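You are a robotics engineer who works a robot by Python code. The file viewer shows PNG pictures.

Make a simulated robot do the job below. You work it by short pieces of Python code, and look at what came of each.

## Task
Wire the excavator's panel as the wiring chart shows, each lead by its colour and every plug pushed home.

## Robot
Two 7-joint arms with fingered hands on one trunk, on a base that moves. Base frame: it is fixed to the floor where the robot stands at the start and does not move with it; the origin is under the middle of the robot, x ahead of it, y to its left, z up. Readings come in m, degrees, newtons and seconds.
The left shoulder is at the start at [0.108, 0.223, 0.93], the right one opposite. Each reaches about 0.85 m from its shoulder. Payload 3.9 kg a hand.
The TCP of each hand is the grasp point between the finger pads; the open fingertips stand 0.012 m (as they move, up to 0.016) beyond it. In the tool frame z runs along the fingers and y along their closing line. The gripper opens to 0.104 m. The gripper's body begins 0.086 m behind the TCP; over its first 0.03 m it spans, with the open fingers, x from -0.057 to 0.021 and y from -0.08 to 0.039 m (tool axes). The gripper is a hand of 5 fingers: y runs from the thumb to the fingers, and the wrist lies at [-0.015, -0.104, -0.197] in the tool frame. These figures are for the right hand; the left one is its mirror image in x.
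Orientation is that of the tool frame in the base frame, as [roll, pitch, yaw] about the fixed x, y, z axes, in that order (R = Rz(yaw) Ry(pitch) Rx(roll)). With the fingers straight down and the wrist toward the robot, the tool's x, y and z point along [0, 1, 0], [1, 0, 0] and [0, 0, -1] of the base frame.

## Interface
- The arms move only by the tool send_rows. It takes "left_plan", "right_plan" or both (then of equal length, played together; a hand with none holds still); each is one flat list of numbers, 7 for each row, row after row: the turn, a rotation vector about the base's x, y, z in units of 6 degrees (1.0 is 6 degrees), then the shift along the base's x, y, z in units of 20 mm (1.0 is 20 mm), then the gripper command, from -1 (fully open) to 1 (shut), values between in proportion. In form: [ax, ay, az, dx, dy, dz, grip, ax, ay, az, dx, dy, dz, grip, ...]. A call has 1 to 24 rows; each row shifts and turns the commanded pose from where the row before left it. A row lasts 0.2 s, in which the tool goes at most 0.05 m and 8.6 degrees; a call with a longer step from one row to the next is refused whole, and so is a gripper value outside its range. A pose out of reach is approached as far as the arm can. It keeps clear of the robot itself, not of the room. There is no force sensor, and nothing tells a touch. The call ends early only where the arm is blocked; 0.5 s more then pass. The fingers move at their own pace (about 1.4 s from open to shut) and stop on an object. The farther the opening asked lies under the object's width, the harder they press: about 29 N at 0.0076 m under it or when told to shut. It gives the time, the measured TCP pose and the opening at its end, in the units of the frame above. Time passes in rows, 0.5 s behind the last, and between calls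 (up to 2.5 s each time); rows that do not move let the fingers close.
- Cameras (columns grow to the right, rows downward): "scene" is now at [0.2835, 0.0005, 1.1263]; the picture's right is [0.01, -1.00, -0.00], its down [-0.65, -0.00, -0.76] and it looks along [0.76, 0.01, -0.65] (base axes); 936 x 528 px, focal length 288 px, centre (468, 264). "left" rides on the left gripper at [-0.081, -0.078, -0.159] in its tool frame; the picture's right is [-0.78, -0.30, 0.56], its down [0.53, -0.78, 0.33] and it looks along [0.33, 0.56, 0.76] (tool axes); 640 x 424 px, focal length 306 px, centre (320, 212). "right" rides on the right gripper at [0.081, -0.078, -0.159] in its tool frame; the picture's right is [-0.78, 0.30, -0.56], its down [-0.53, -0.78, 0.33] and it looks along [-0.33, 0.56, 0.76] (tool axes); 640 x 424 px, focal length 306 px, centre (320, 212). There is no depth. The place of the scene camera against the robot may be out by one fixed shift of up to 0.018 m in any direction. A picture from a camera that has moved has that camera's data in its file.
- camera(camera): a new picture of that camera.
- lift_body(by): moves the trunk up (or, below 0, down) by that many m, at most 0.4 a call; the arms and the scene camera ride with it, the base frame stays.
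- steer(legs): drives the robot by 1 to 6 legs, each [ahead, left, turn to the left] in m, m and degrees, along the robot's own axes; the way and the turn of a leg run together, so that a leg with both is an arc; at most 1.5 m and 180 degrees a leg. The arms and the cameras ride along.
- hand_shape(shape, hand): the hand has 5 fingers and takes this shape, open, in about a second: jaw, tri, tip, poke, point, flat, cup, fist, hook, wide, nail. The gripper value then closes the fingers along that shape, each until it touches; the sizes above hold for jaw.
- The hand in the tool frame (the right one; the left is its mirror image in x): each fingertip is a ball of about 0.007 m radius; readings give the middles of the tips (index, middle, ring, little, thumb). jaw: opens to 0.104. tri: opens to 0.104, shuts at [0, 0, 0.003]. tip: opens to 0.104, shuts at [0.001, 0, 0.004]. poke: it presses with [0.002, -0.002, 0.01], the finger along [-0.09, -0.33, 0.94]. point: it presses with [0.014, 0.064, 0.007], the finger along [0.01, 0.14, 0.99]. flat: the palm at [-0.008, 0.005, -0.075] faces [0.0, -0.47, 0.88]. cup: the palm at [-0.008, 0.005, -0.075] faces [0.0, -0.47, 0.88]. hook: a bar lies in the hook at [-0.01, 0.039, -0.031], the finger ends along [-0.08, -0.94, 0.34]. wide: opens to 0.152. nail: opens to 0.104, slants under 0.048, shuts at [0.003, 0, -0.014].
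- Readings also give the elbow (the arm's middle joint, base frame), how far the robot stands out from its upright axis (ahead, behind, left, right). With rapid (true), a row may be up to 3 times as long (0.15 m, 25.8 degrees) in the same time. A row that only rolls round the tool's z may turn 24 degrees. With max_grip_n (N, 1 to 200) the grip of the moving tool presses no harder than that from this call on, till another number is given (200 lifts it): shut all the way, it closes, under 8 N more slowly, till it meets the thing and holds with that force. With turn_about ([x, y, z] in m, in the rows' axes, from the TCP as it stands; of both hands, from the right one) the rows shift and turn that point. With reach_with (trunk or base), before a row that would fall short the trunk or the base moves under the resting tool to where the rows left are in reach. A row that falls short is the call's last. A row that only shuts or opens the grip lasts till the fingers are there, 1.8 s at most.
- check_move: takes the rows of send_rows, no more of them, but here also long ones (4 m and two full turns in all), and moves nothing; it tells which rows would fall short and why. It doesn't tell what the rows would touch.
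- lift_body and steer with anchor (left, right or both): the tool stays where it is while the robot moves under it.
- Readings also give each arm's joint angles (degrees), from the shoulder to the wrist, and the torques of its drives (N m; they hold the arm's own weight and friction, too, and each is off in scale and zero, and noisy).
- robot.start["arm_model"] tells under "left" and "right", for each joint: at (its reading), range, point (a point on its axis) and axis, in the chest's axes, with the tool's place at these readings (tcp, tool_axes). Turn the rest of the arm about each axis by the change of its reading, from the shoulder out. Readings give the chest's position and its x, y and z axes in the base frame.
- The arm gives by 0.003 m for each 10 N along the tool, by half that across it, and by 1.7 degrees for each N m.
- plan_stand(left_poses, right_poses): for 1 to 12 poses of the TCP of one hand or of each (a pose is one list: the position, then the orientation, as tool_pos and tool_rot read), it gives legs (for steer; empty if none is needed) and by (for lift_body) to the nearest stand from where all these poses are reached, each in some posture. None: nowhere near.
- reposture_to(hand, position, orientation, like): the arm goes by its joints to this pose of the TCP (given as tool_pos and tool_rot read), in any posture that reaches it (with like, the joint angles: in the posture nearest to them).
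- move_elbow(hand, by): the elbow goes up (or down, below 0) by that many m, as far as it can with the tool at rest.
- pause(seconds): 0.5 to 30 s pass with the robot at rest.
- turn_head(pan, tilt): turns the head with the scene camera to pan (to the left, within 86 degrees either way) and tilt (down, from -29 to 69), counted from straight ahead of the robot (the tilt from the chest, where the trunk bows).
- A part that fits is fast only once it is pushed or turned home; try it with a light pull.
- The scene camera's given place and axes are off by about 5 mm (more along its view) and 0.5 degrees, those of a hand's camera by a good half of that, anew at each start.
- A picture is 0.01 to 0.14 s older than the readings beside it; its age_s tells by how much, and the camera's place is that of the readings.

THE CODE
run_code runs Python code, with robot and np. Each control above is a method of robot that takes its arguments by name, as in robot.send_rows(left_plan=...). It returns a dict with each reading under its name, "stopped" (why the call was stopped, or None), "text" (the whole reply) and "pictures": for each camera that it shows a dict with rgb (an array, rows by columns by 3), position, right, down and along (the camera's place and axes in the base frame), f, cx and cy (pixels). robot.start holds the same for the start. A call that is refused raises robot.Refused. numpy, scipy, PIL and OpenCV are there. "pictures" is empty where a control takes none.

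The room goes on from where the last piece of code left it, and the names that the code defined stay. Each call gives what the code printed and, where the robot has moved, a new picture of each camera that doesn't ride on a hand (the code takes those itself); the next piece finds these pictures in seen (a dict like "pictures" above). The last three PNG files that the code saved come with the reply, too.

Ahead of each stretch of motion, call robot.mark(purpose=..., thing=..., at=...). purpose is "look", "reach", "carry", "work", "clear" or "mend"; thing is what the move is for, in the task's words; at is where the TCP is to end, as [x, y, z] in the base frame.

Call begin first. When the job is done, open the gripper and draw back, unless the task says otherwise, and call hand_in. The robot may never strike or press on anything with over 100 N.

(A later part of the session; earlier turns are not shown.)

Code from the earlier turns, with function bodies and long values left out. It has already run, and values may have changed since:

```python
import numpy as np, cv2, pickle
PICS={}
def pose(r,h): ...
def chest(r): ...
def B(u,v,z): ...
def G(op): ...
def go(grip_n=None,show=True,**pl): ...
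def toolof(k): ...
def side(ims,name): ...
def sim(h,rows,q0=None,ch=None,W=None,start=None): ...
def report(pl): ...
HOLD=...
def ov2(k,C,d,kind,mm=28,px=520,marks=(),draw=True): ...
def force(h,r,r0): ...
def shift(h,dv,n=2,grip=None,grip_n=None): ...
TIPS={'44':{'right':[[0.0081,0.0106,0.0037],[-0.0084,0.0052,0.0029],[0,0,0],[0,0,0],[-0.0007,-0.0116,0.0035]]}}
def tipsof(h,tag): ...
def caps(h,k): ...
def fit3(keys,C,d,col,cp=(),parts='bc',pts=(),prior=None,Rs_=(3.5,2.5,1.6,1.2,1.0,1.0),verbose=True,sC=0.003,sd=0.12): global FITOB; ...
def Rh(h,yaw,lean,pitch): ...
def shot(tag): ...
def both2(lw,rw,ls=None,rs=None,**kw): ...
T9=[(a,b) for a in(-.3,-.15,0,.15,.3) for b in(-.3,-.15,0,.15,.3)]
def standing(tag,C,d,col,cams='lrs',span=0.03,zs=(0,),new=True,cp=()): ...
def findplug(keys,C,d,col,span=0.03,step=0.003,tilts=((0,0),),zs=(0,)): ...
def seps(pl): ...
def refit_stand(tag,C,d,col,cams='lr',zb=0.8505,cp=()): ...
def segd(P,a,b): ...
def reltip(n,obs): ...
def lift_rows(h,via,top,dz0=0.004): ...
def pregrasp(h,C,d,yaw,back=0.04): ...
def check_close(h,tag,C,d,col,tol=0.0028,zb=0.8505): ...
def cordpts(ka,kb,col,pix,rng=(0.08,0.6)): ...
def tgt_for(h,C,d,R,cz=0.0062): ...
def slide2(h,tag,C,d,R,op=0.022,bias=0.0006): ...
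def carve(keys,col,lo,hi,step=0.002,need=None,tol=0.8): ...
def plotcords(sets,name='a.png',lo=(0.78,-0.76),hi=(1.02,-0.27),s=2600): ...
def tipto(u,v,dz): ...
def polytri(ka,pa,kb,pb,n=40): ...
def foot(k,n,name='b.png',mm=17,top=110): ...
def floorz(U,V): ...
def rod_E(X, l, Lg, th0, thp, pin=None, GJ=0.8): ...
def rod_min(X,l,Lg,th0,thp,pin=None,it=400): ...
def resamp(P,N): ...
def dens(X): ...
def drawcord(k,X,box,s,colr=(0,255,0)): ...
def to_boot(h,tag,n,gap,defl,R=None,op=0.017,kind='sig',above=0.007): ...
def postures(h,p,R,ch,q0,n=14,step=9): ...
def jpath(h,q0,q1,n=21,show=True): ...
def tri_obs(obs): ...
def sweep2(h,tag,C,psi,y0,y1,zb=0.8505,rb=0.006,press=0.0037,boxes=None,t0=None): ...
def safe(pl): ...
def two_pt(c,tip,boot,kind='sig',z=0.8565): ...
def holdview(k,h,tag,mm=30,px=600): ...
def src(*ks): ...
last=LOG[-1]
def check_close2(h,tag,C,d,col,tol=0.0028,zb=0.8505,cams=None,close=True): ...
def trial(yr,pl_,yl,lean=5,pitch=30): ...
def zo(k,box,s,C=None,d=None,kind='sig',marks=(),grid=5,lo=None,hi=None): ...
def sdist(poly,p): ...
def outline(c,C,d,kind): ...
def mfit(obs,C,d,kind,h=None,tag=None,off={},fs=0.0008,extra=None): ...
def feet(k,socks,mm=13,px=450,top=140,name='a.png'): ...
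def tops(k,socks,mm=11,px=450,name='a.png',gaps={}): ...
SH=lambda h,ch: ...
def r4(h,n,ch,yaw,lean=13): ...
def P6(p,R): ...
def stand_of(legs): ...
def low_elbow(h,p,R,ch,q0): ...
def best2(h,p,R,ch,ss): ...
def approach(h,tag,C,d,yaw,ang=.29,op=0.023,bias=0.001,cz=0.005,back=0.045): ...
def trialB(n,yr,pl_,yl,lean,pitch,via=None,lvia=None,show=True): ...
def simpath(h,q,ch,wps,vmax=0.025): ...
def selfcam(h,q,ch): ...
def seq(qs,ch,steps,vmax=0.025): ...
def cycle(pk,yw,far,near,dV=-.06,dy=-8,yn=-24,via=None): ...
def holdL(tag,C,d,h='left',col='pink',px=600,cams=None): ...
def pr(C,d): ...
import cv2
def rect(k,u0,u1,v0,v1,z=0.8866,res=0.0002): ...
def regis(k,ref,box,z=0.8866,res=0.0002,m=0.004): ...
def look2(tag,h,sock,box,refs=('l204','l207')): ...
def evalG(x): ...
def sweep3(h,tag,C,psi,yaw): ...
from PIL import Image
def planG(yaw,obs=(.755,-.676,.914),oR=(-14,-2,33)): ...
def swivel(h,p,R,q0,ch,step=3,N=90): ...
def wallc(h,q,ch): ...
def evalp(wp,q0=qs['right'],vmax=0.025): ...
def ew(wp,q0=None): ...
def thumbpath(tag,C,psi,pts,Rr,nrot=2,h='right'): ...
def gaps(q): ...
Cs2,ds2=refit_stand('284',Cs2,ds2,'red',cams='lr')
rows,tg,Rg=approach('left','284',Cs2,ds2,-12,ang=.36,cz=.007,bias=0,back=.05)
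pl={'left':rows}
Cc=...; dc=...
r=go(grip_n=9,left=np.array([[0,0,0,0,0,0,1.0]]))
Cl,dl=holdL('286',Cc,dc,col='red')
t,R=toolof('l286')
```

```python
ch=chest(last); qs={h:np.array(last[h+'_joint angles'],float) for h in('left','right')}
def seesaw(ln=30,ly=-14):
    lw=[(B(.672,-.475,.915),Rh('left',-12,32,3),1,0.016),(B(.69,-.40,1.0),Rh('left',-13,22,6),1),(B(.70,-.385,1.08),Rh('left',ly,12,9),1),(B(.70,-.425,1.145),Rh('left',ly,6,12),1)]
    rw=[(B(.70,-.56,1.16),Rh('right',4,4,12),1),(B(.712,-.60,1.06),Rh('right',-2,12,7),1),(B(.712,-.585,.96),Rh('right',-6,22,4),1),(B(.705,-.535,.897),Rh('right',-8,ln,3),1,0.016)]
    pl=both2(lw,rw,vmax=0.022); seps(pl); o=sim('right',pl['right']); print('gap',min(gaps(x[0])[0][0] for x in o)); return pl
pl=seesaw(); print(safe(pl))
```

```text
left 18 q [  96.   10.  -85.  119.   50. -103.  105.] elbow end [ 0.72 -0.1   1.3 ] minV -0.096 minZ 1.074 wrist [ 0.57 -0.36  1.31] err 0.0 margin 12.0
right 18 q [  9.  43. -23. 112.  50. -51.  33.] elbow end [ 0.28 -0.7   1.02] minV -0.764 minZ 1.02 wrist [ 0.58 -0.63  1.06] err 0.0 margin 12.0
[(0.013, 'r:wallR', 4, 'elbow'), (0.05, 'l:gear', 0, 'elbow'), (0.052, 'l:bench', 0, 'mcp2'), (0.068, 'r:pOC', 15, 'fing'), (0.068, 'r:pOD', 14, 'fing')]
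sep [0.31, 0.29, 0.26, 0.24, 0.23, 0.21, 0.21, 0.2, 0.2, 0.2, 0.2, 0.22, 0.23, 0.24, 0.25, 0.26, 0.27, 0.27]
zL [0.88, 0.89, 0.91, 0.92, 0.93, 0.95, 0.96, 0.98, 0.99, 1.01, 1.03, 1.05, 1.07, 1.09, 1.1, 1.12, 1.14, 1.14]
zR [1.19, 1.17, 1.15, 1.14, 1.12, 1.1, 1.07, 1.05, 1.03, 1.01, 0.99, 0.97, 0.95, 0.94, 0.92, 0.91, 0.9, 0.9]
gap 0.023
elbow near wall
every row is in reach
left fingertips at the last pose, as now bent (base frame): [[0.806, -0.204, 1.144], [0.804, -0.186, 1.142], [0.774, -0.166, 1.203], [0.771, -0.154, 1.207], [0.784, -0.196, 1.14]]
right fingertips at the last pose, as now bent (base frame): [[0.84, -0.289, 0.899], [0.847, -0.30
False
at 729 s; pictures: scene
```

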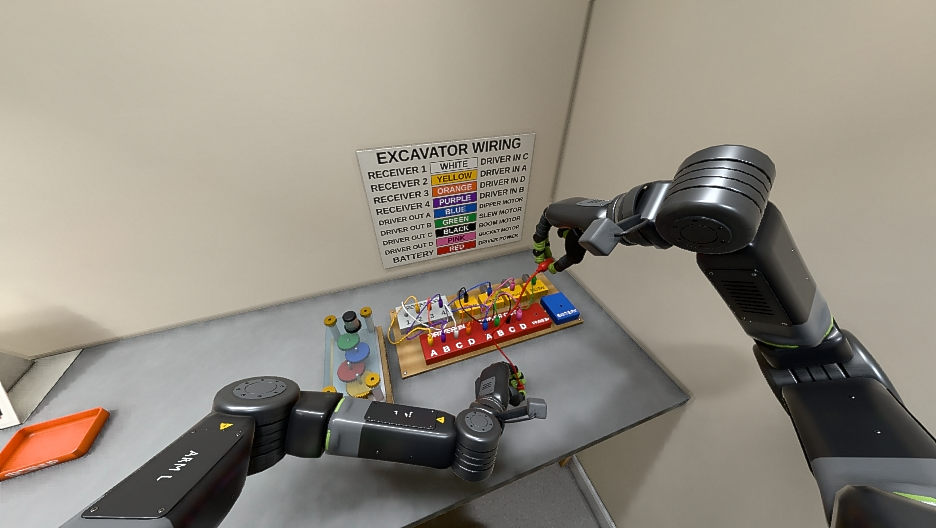

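```python
def seesaw(ln=30):
    lw=[(B(.672,-.47,.915),Rh('left',-13,32,3),1,0.016),(B(.69,-.385,1.0),Rh('left',-16,22,8),1),(B(.70,-.37,1.08),Rh('left',-19,13,14),1),(B(.705,-.415,1.145),Rh('left',-22,8,18),1)]
    rw=[(B(.712,-.545,1.16),Rh('right',3,3,12),1),(B(.725,-.578,1.06),Rh('right',-4,11,7),1),(B(.72,-.568,.96),Rh('right',-7,22,4),1),(B(.708,-.525,.897),Rh('right',-8,ln,3),1,0.016)]
    pl=both2(lw,rw,vmax=0.022); seps(pl); o=sim('right',pl['right']); print('gap',min(gaps(x[0])[0][0] for x in o)); return pl
pl=seesaw(); ok=safe(pl)
p2={'left':np.vstack([pl['left'],np.tile(np.r_[0,0,0,B(0,.02,.055)/.02/3,1],(3,1))])}; report(p2)
```

```text
left 18 q [ 97.  17. -88. 127.  42. -94. 103.] elbow end [ 0.73 -0.06  1.3 ] minV -0.074 minZ 1.074 wrist [ 0.57 -0.32  1.3 ] err 0.0 margin 9.0
right 18 q [ 11.  43. -27. 112.  48. -50.  36.] elbow end [ 0.29 -0.71  1.02] minV -0.754 minZ 1.023 wrist [ 0.58 -0.62  1.06] err 0.0 margin 13.0
[(0.023, 'r:wallR', 5, 'elbow'), (0.051, 'l:gear', 0, 'elbow'), (0.052, 'l:bench', 0, 'mcp2'), (0.064, 'r:pOC', 14, 'fing'), (0.065, 'r:pOD', 14, 'fing')]
sep [0.31, 0.28, 0.26, 0.24, 0.22, 0.21, 0.2, 0.2, 0.19, 0.19, 0.2, 0.21, 0.23, 0.24, 0.25, 0.26, 0.27, 0.27]
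zL [0.88, 0.89, 0.91, 0.92, 0.93, 0.94, 0.96, 0.97, 0.99, 1.01, 1.03, 1.05, 1.07, 1.09, 1.1, 1.12, 1.14, 1.14]
zR [1.19, 1.17, 1.15, 1.13, 1.11, 1.09, 1.07, 1.05, 1.03, 1.01, 0.99, 0.97, 0.95, 0.94, 0.92, 0.91, 0.9, 0.9]
gap 0.033
safe
left 21 q [102.  21. -81. 128.  51. -95.  99.] elbow end [ 0.72 -0.03  1.33] minV -0.074 minZ 1.074 wrist [ 0.57 -0.3   1.35] err 0.0 margin 9.0
at 729 s; pictures: scene
```

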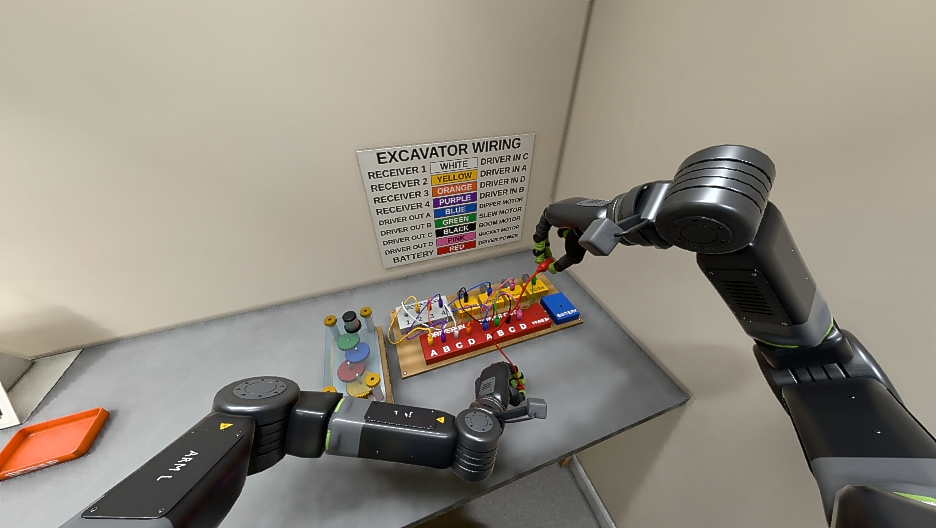

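```python
robot.mark(purpose='carry',thing='red lead: bring the first plug below its cord',at=B(.708,-.525,.897).tolist())
r=go(**pl); shot('287'); print(TIPS['287'])
Image.fromarray(np.hstack([PICS['l287']['rgb'],PICS['r287']['rgb']])).save('b.png')
t,R=toolof('r287'); TW=t+tipsof('right','287')[[0,1,4]]@R.T
Ce,de=fit3(['r287'],t+R@np.array([.003,-.001,.006]),R@np.array([-.97,.2,.1]),'red',caps('right','287'),parts='bcp',sd=0.3,prior=lambda C,d:(np.linalg.norm(np.cross(TW-C,d),axis=1)-0.0128)/np.array([.001,.003,.001]))
print('in tool',(R.T@(Ce-t)*1000).round(1),(R.T@de).round(2))
side([ov2('r287',Ce,de,'pow',mm=40,px=600),ov2('r287',Ce,de,'pow',mm=40,px=600,draw=False),ov2('s287',Ce,de,'pow',mm=60,px=600)],'a.png')
```

```text
t 733.2 stopped None base [0.3949, -0.1463, 2.2] chest [0.3692, -0.1503, 1.2596]
  left [0.7965, -0.1851, 1.1445] [162.1, 7.7, 83.1] open 0.0083 q [97.9, 16.9, -88.9, 126.7, 42.8, -93.3, 103.8] elbow [0.7118, 0.1653, 1.3046]
  right [0.8332, -0.2885, 0.8986] [176.8, -30.0, 101.0] open 0.01 q [11.5, 43.4, -26.7, 112.2, 49.0, -50.3, 35.7] elbow [0.4907, -0.585, 1.0244]
{'left': [[-0.0078, 0.0115, 0.0043], [0.0096, 0.0093, 0.0041], [0.0251, -0.005, -0.0653], [0.0371, -0.0049, -0.0709], [-0.0004, -0.011, 0.0026]], 'right': [[0.0094, 0.0086, 0.0039], [-0.0079, 0.0126, 0.0028], [-0.0259, -0.004, -0.0641], [-0.0365, -0.0051, -0.0697], [0.0015, -0.0145, 0.0028]]}
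fit n [39] rms 0.7 C [ 0.708  -0.5187  0.894 ] d [ 0.167 -0.798 -0.579] sd mm [0.48 0.21 1.08] deg [1.1 0.3]
in tool [ 4.3 -2.   6. ] [-0.96  0.25  0.13]
at 733 s; pictures: scene, b.png, a.png
```

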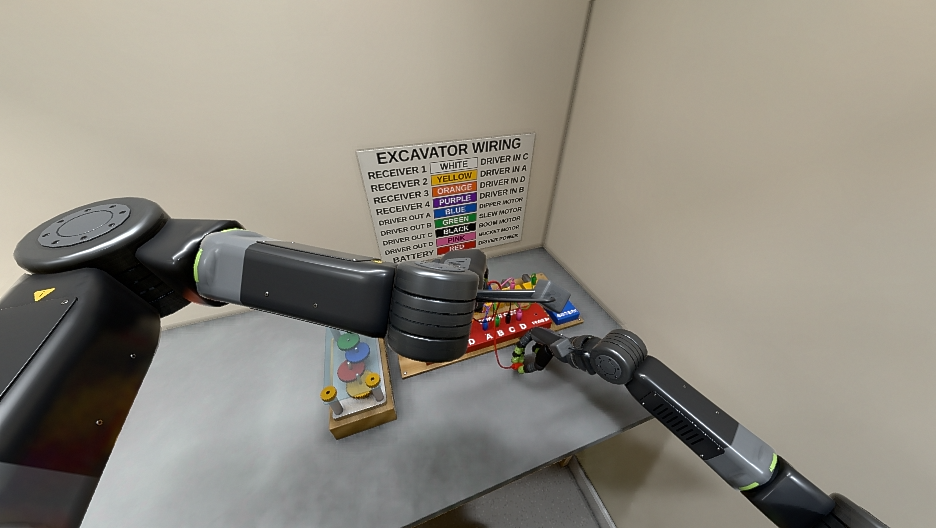

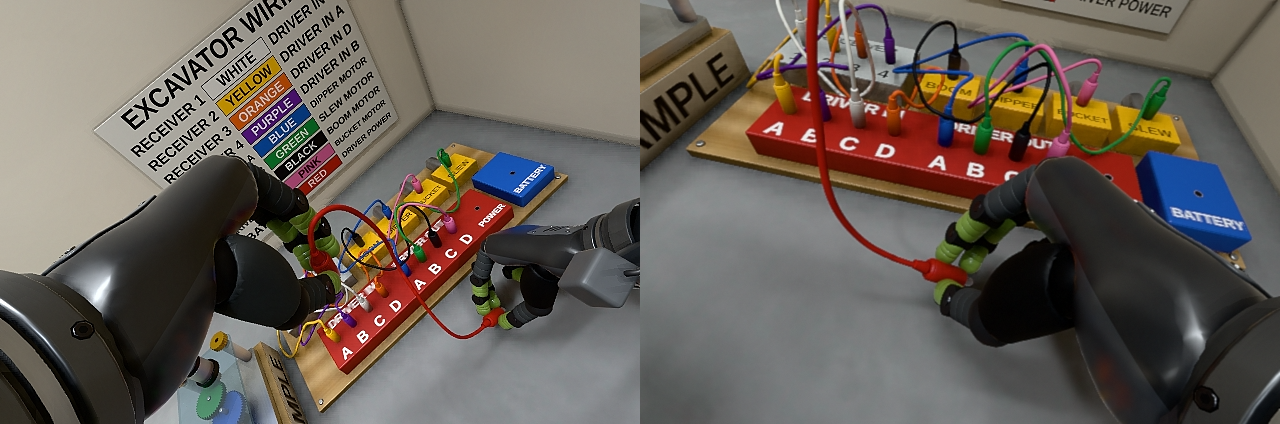

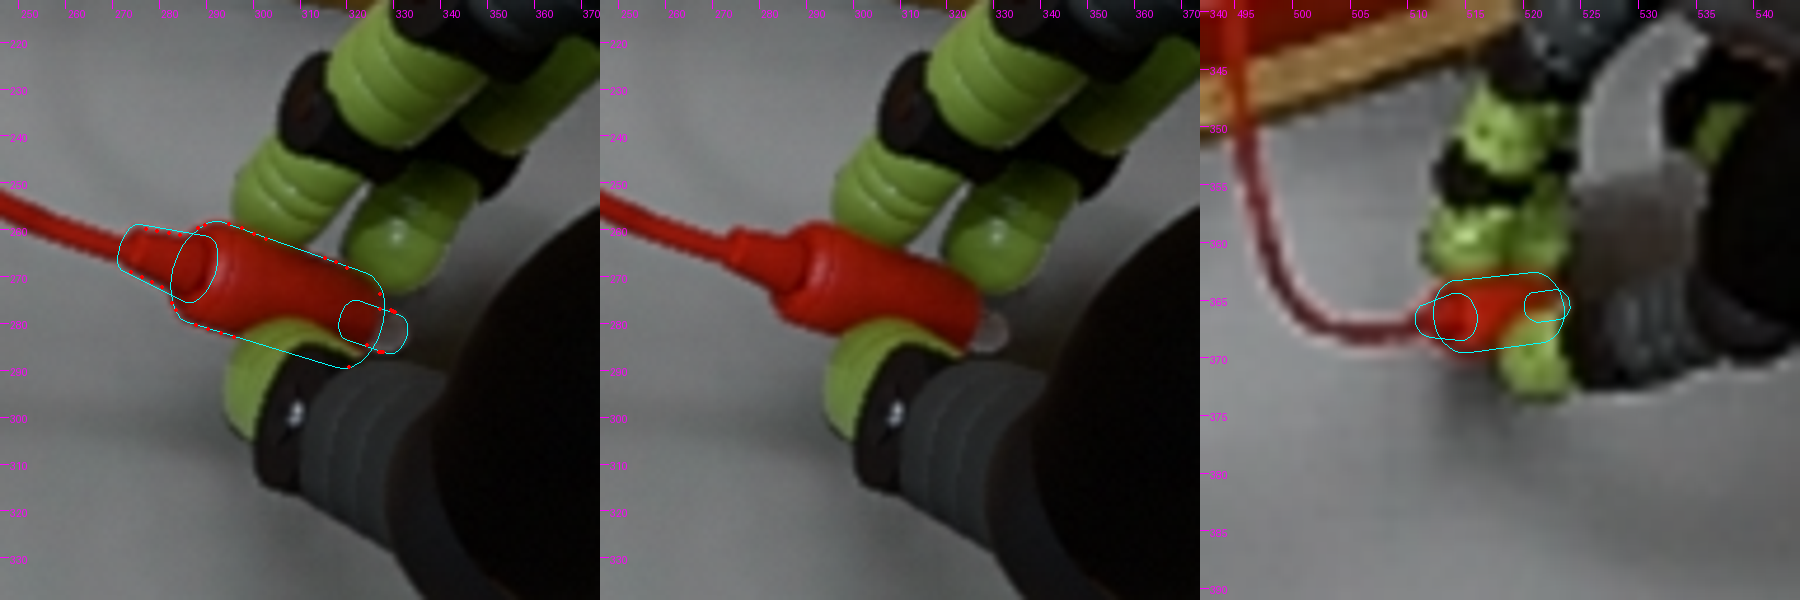

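```python
r=go(grip_n=3.5,show=False,right=np.array([[0,0,0,0,0,0,1.0]])); rP=last
uP=B(0,.38,.925)
robot.mark(purpose='work',thing='red lead: turn the plug upright by its cord',at=(pose(last,'left')[0]+uP*0.035).tolist())
def pivot(tag,dist,C,d,n=None,u=None):
    r=shift('left',(uP if u is None else u)*dist,n=n or max(1,int(round(dist/.006))))
    shot(tag); print('F right',force('right',r,rP)[0],np.array(TIPS[tag]['right'])[[0,1,4]].tolist(),'sep',np.linalg.norm(pose(r,'left')[0]-pose(r,'right')[0]).round(3))
    t,R=toolof('r'+tag); TW=t+tipsof('right',tag)[[0,1,4]]@R.T
    pr=lambda C,d:(np.linalg.norm(np.cross(TW-C,d),axis=1)-0.0126)/np.array([.001,.003,.001])
    best=None
    C,d=findplug(['r'+tag,'l'+tag],C,d,'red',0.004,0.002,T9,(0,)) if False else (C,d)
    C,d=fit3(['r'+tag],C,d,'red',caps('right',tag),parts='bc',sd=0.4,prior=pr); print('in tool',(R.T@(C-t)*1000).round(1),(R.T@d).round(2))
    side([ov2('r'+tag,C,d,'pow',mm=40,px=600),ov2('r'+tag,C,d,'pow',mm=40,px=600,draw=False),ov2('l'+tag,C,d,'pow',mm=40,px=600)],'a.png')
    Image.fromarray(np.hstack([PICS['l'+tag]['rgb'],PICS['r'+tag]['rgb']])).save('b.png')
    return C,d
Ce,de=pivot('288',0.032,Ce,de)
```

```text
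t 733.9 stopped None base [0.3949, -0.1463, 2.2] chest [0.369, -0.1503, 1.2595]
t 735.4 stopped None base [0.3949, -0.1463, 2.2] chest [0.3689, -0.1501, 1.2595]
 moved mm [ 0.1 12.2 29.2] asked [ 0.  12.2 29.6] F (array([-1.2,  2.5,  0.3]), array([ 0.31, -0.66,  0.05, -0.75,  0.07, -0.06,  0.03])) open 0.0083 [[-0.0078, 0.0115, 0.0043], [0.0096, 0.0093, 0.0041], [-0.0004, -0.011, 0.0026]]
F right [-1.1 -0.8  0.5] [[0.0088, 0.0042, 0.0038], [-0.0085, 0.0092, 0.0042], [-0.0003, -0.0114, 0.0026]] sep 0.303
fit n [0] rms 0.68 C [ 0.7065 -0.5172  0.8884] d [ 0.239 -0.822 -0.517] sd mm [1.72 2.36 1.91] deg [22.5 10.3]
in tool [ 2.9 -3.7 11.9] [-0.94  0.33  0.07]
at 736 s; pictures: scene, a.png, b.png
```

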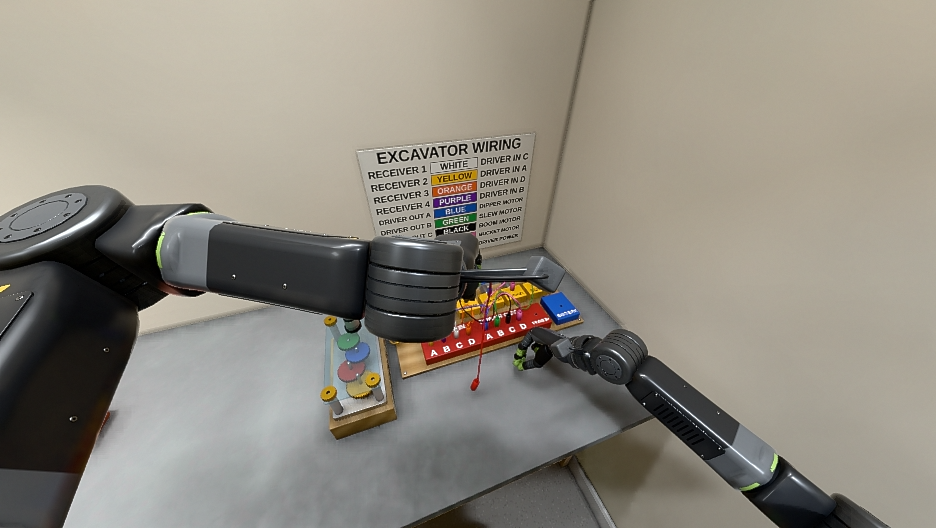

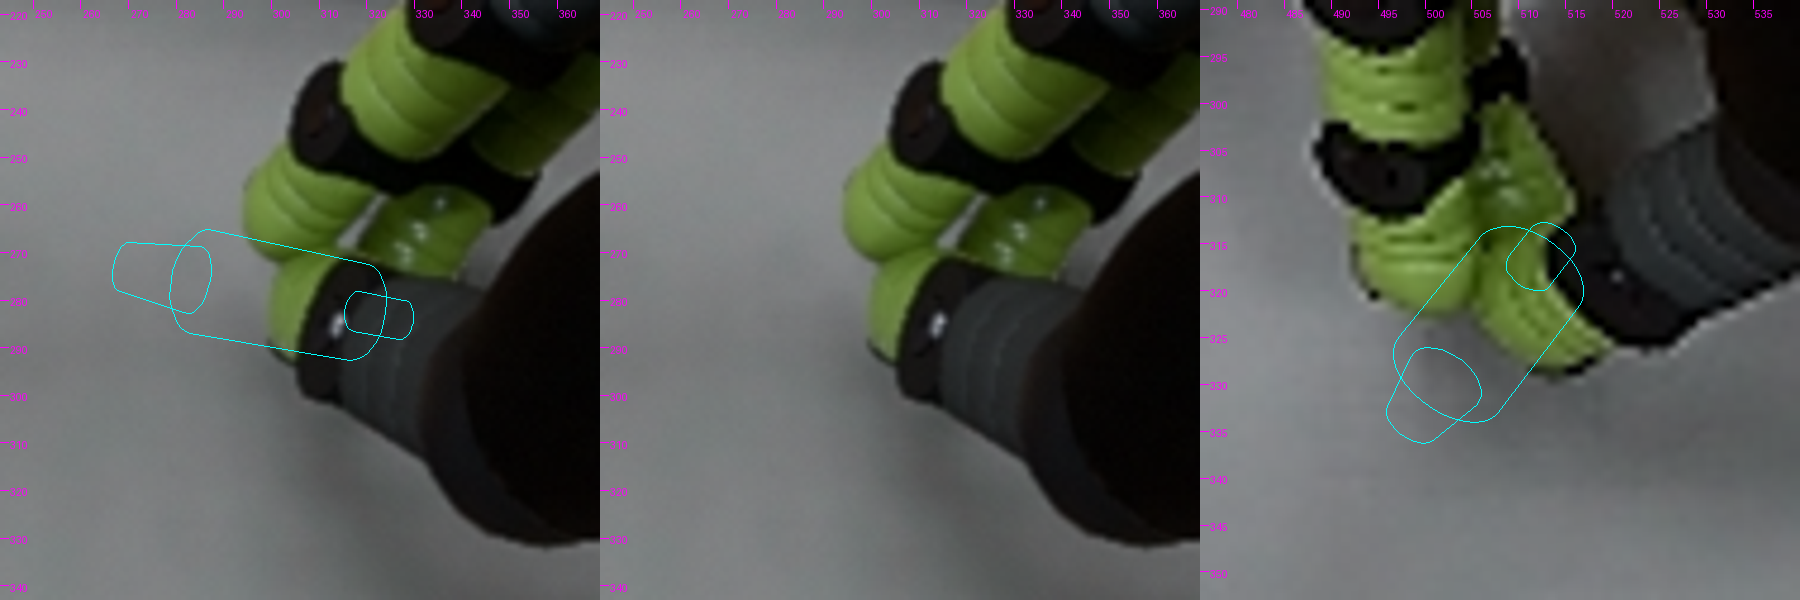

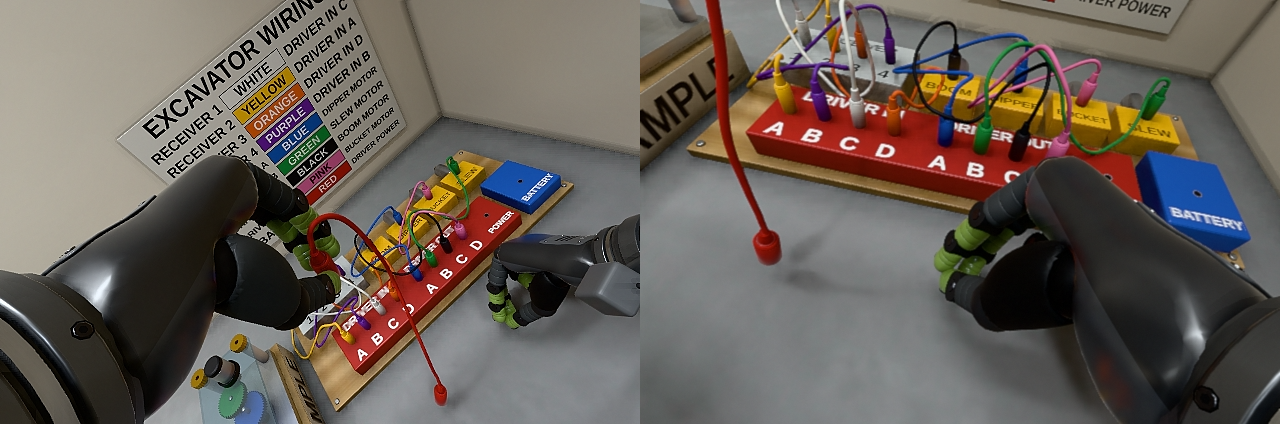

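```python
shot('289')
Image.fromarray(np.hstack([PICS['l289']['rgb'],PICS['r289']['rgb']])).save('b.png')
def redblob(k,u,v,rad=40):
    a=PICS[k]['rgb'].astype(float); m=((a[...,0]>1.9*a[...,1])&(a[...,0]>70)).astype(np.uint8); M=np.zeros_like(m); M[max(0,v-rad):v+rad,max(0,u-rad):u+rad]=1
    D=cv2.distanceTransform(m*M,cv2.DIST_L2,3); w=np.clip(D-0.6*D.max(),0,None); yy,xx=np.mgrid[:m.shape[0],:m.shape[1]]
    return (w*xx).sum()/w.sum()+.5,(w*yy).sum()/w.sum()+.5
for tag in ('288','289'):
    ob=[('l'+tag,*redblob('l'+tag,440,394,28)),('r'+tag,*redblob('r'+tag,127,247,55)),('s'+tag,*redblob('s'+tag,475,385,18))]; print(ob); X=tri_obs(ob)
```

```text
[('l288', np.float64(440.53754144294345), np.float64(393.8398017095961)), ('r288', np.float64(127.16268061842952), np.float64(246.05115567638234)), ('s288', np.float64(465.6067805517202), np.float64(386.94124105747954))]
[ 0.7108 -0.397   0.8756] [('l288', [-2.41, 0.0]), ('r288', [0.31, 0.43]), ('s288', [1.1, 0.39])]
[('l289', np.float64(462.57179914284507), np.float64(372.9268057540601)), ('r289', np.float64(173.38330751535423), np.float64(254.631243150927)), ('s289', np.float64(485.11118613525207), np.float64(380.6953870237277))]
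[ 0.7032 -0.4362  0.8916] [('l289', [-0.2, -0.83]), ('r289', [-0.93, 1.72]), ('s289', [-0.21, -0.15])]
at 738 s; pictures: b.png
```

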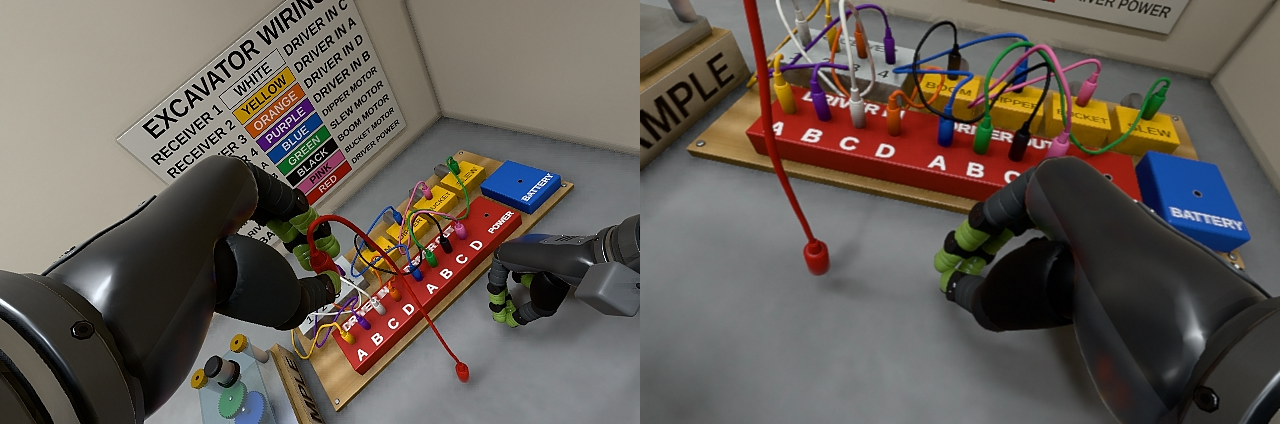

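```python
pL_,RL_=pose(last,'left')
lw=[(pL_+B(0,-.008,-.019),RL_,1,0.004)]
rw=[(B(.705,-.52,.892),Rh('right',-10,18,3),G(.026))]
pl=both2(lw,rw,vmax=0.02)
if safe(pl):
    robot.mark(purpose='mend',thing='red lead: stand the hanging plug on the bench',at=(pL_+B(0,-.008,-.019)).tolist())
    r=go(**pl); shot('290'); shot('291')
    Image.fromarray(np.hstack([PICS['l291']['rgb'],PICS['r291']['rgb']])).save('b.png'); print(TIPS['291'])
```

```text
left 7 q [ 98.  18. -87. 127.  44. -94. 103.] elbow end [ 0.73 -0.05  1.31] minV -0.052 minZ 1.307 wrist [ 0.57 -0.31  1.31] err 0.0 margin 16.0
right 7 q [ 13.  40. -30. 118.  31. -62.  43.] elbow end [ 0.3  -0.69  1.01] minV -0.706 minZ 1.012 wrist [ 0.58 -0.58  1.07] err 0.0 margin 26.0
[(0.067, 'r:pOC', 0, 'fing'), (0.068, 'r:pOB', 0, 'fing'), (0.071, 'r:wallR', 0, 'elbow'), (0.074, 'r:pOD', 0, 'fing'), (0.075, 'r:bench', 0, 'mcp2')]
safe
t 740.4 stopped None base [0.3949, -0.1463, 2.2] chest [0.3689, -0.15, 1.2595]
  left [0.7944, -0.1816, 1.154] [162.1, 7.8, 83.1] open 0.0083 q [98.3, 17.8, -87.1, 127.2, 44.2, -94.0, 102.6] elbow [0.708, 0.17, 1.3065]
  right [0.8267, -0.2847, 0.8921] [176.9, -17.8, 98.1] open 0.0261 q [13.1, 39.6, -30.2, 117.7, 30.2, -62.5, 43.3] elbow [0.5002, -0.5672, 1.0135]
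{'left': [[-0.0078, 0.0115, 0.0043], [0.0096, 0.0093, 0.0041], [0.0251, -0.005, -0.0653], [0.0371, -0.0049, -0.0709], [-0.0004, -0.011, 0.0026]], 'right': [[0.0077, 0.0194, 0.0041], [-0.0092, 0.0207, 0.0043], [-0.0258, -0.0069, -0.0554], [-0.0358, -0.0086, -0.0623], [0.0001, -0.0212, 0.003]]}
at 740 s; pictures: scene, b.png
```

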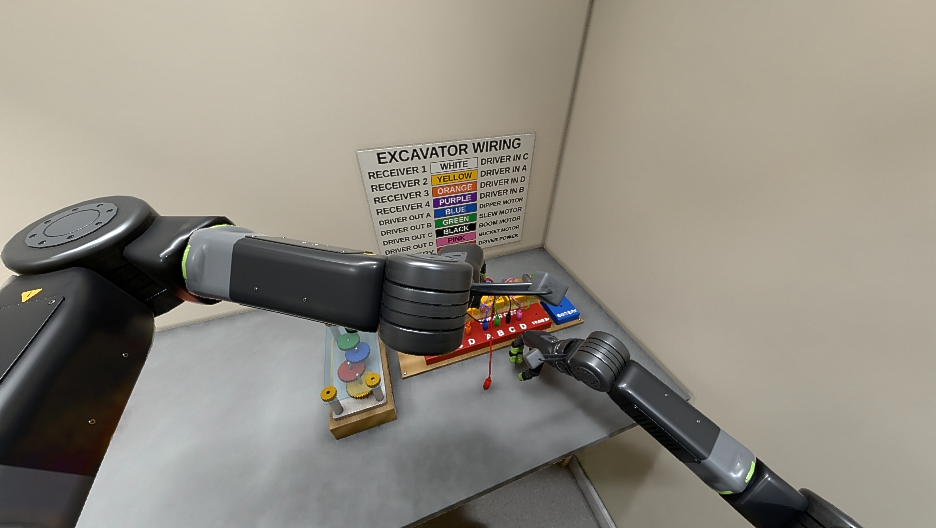

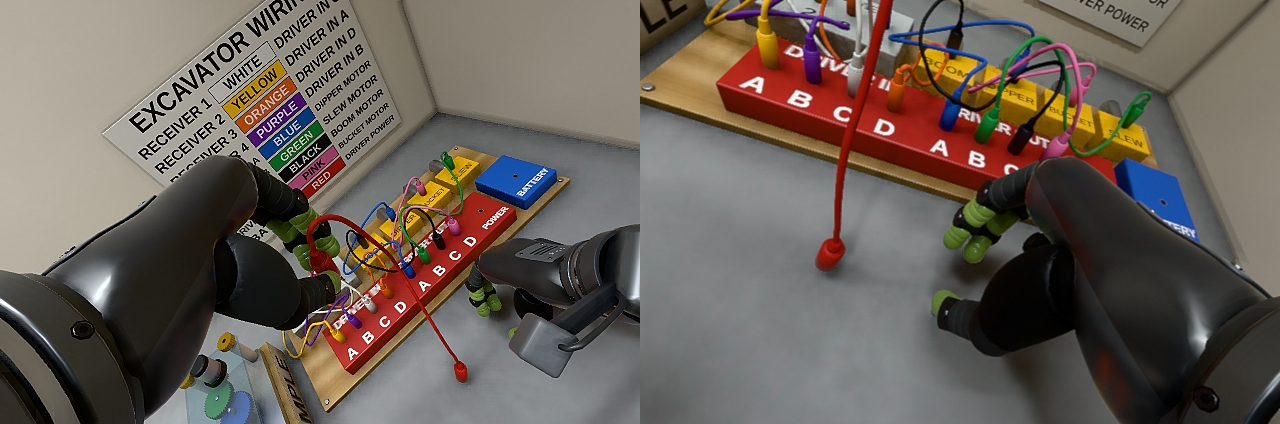

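```python
shot('292')
for tag in ('290','291','292'):
    ob=[('l'+tag,*redblob('l'+tag,460,372,28)),('r'+tag,*redblob('r'+tag,189,254,55)),('s'+tag,*redblob('s'+tag,487,383,10))]; X=tri_obs(ob)
Cs3,ds3=standing('292',X,B(0.1,0.1,-0.99)/np.linalg.norm([.1,.1,.99]),'red',new=False,span=0.008)
pb=[(196,236),(197,200),(203,160),(213,120),(225,80),(237,40),(247,0)]
polytri('l292',[(452,355),(440,337),(428,315),(415,290),(403,267),(390,250),(375,232),(355,220)],'r292',pb)
```

```text
[ 0.7055 -0.4434  0.8715] [('l290', [-0.0, -1.05]), ('r290', [-1.26, 1.18]), ('s290', [-0.2, -0.0])]
[ 0.7058 -0.4435  0.8707] [('l291', [0.04, -0.72]), ('r291', [-0.91, 1.17]), ('s291', [-0.2, -0.11])]
[ 0.7057 -0.4434  0.8708] [('l292', [-0.01, -0.89]), ('r292', [-1.11, 1.33]), ('s292', [-0.21, -0.09])]
coarse 2.91 [ 0.7057 -0.4434  0.8708] [ 0.24  0.1  -0.96]
fit n [36, 33, 35] rms 0.93 C [ 0.706  -0.4431  0.8682] d [ 0.005  0.228 -0.974] sd mm [0.12 0.11 0.45] deg [0.4 0.3]
tip z 0.8465 tilt 13.2
(452, 355) [[0.7099, -0.4467, 0.0229]]
(440, 337) [[0.7139, -0.4484, 0.0654]]
(428, 315) [[0.721, -0.4529, 0.1018]]
(415, 290) []
(403, 267) []
(390, 250) []
(375, 232) []
(355, 220) []
at 740 s; pictures: a.png
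```

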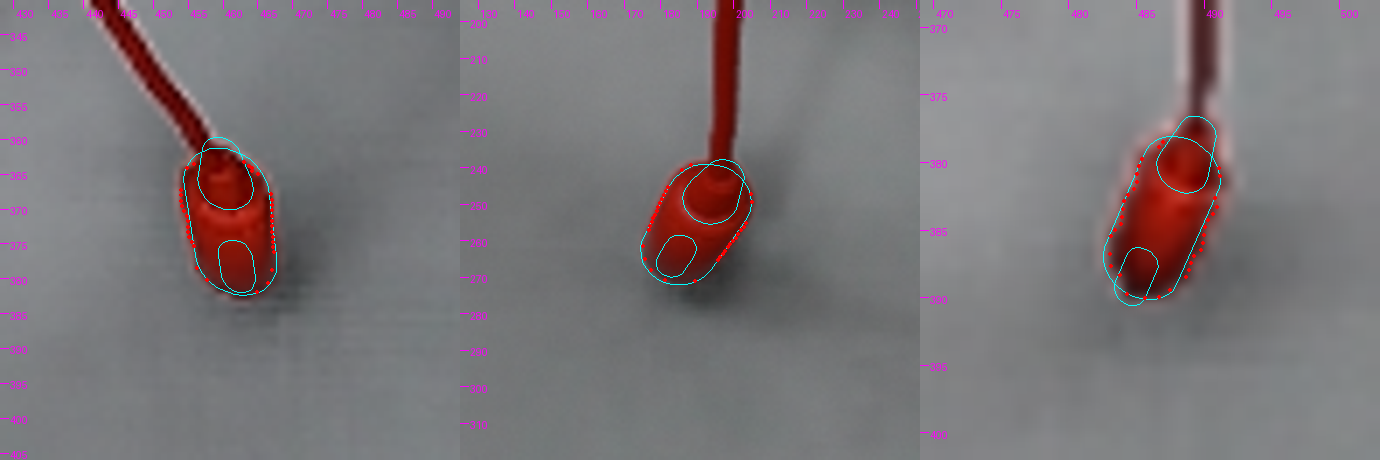

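```python
Cs3,ds3=refit_stand('292',Cs3,ds3,'red',cams='r')
rows,tg,Rg=approach('right','292',Cs3,ds3,-8,ang=.33,cz=.007,bias=0,back=.045)
pl={'right':rows}
if safe(pl):
    robot.mark(purpose='reach',thing='red lead, first plug',at=tg.tolist())
    r=go(**pl)
    ok,Cc,dc=check_close2('right','293',Cs3,ds3,'red',close=False); print(ok,TIPS['293']['right'])
    Image.fromarray(np.hstack([PICS['l293']['rgb'],PICS['r293']['rgb']])).save('b.png')
```

```text
fit n [33] rms 0.58 C [ 0.7044 -0.4439  0.8726] d [-0.011  0.226 -0.974] sd mm [0.19 0.14 0.46] deg [0.5 0.4]
in-hand dir [-0.33 -0.08  0.94]
right 7 q [  9.  34. -31. 115.  35. -53.  43.] elbow end [ 0.3  -0.66  0.99] minV -0.692 minZ 0.987 wrist [ 0.57 -0.55  1.03] err 0.0 margin 27.0
[(0.052, 'r:bench', 6, 'mcp2'), (0.064, 'r:panel', 6, 'mcp'), (0.074, 'r:pOB', 0, 'fing'), (0.075, 'r:pID', 6, 'fing')]
target [ 0.7036 -0.4469  0.8789] z axis [ 0.11  0.52 -0.85]
safe
t 742.3 stopped None base [0.3949, -0.1463, 2.2] chest [0.3682, -0.149, 1.2597]
  right [0.8053, -0.2161, 0.8793] [177.1, -32.3, 100.6] open 0.0261 q [9.0, 33.6, -31.2, 114.8, 35.2, -52.5, 42.8] elbow [0.4811, -0.5394, 0.9883]
fit n [33] rms 0.84 C [ 0.7035 -0.4431  0.8732] d [ 0.011  0.222 -0.975] sd mm [0.3  0.12 0.61] deg [0.7 0.4]
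at the fingertips [ 0.8 -0.1] centre z 0.0075 [-0.33 -0.06  0.94]
True [[0.0077, 0.0194, 0.0041], [-0.0092, 0.0207, 0.0043], [-0.0258, -0.0069, -0.0554], [-0.0358, -0.0086, -0.0623], [0.0001, -0.0212, 0.003]]
at 742 s; pictures: scene, a.png, b.png
```

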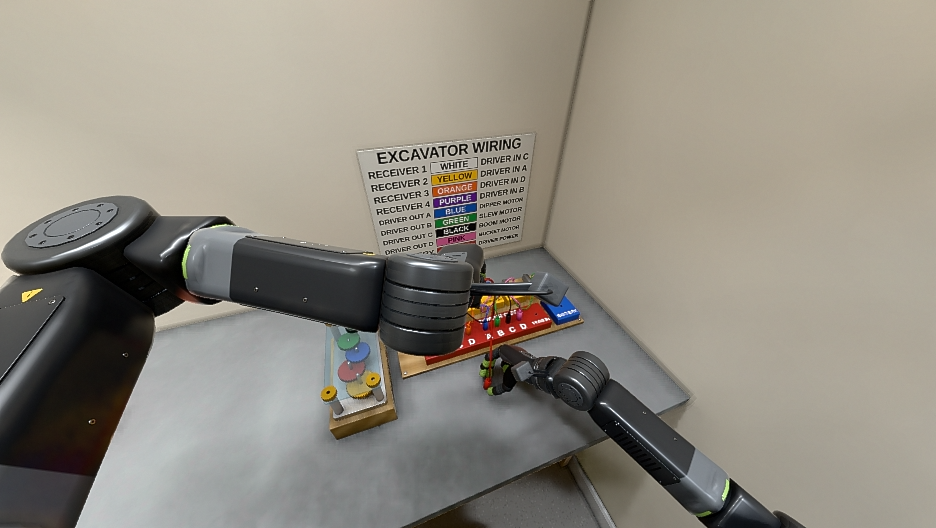

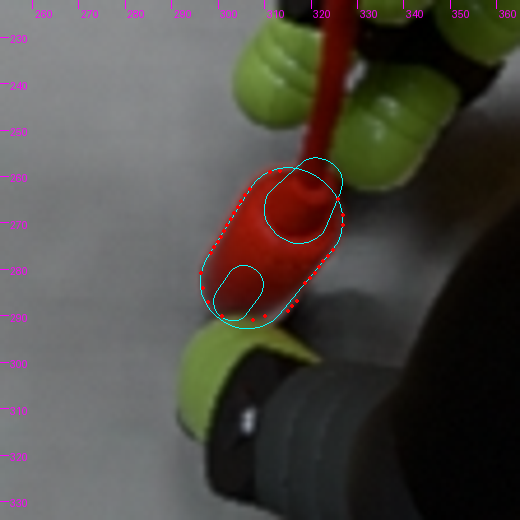

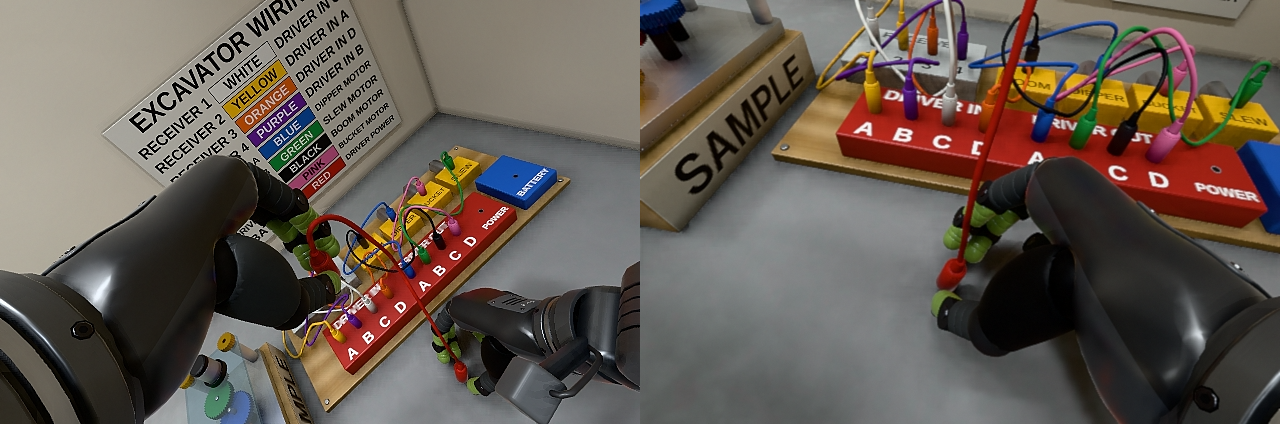

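```python
r=go(grip_n=9,right=np.array([[0,0,0,0,0,0,1.0]])); print(np.array(r['right_fingertips'])[[0,1,4]].tolist())
Cr,dr_=holdL('294',Cc,dc,h='right',col='red')
t,R=toolof('r294'); HOLD['right']=(R.T@(Cr-t),R.T@dr_)
Image.open('a.png').save('b.png')
t,R=toolof('l294'); TW=t+tipsof('left','294')[[0,1,4]]@R.T
Cl,dl=fit3(['l294'],t+R@HOLD['left'][0],R@HOLD['left'][1],'red',caps('left','294'),parts='bc',sd=0.2,prior=lambda C,d:(np.linalg.norm(np.cross(TW-C,d),axis=1)-0.0124)/.001)
print((R.T@(Cl-t)*1000).round(1),(R.T@dl).round(2))
side([ov2('l294',Cl,dl,'pow',mm=40,px=600),ov2('l294',Cl,dl,'pow',mm=40,px=600,draw=False)],'a.png')
```

```text
t 743.6 stopped None base [0.3949, -0.1463, 2.2] chest [0.3681, -0.1491, 1.2597]
  right [0.8053, -0.2165, 0.8794] [177.1, -32.2, 100.5] open 0.0088 q [9.0, 33.6, -31.1, 114.8, 35.2, -52.5, 42.8] elbow [0.4829, -0.5405, 0.9884]
[[0.0087, 0.0106, 0.0042], [-0.0091, 0.0092, 0.004], [0.0001, -0.012, 0.0026]]
fit n [20] rms 0.5 C [ 0.7038 -0.4427  0.874 ] d [-0.069  0.239 -0.969] sd mm [0.44 0.2  0.95] deg [2.  0.7]
in tool [ 0.6 -0.1  7.1] [-0.32 -0.14  0.94]
fit n [26] rms 0.74 C [ 0.7055 -0.4113  1.1516] d [ 0.289  0.059 -0.955] sd mm [0.72 0.25 0.89] deg [1.4 1.6]
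[0.1 0.2 4. ] [ 0.3  -0.06  0.95]
at 744 s; pictures: scene, b.png, a.png
```

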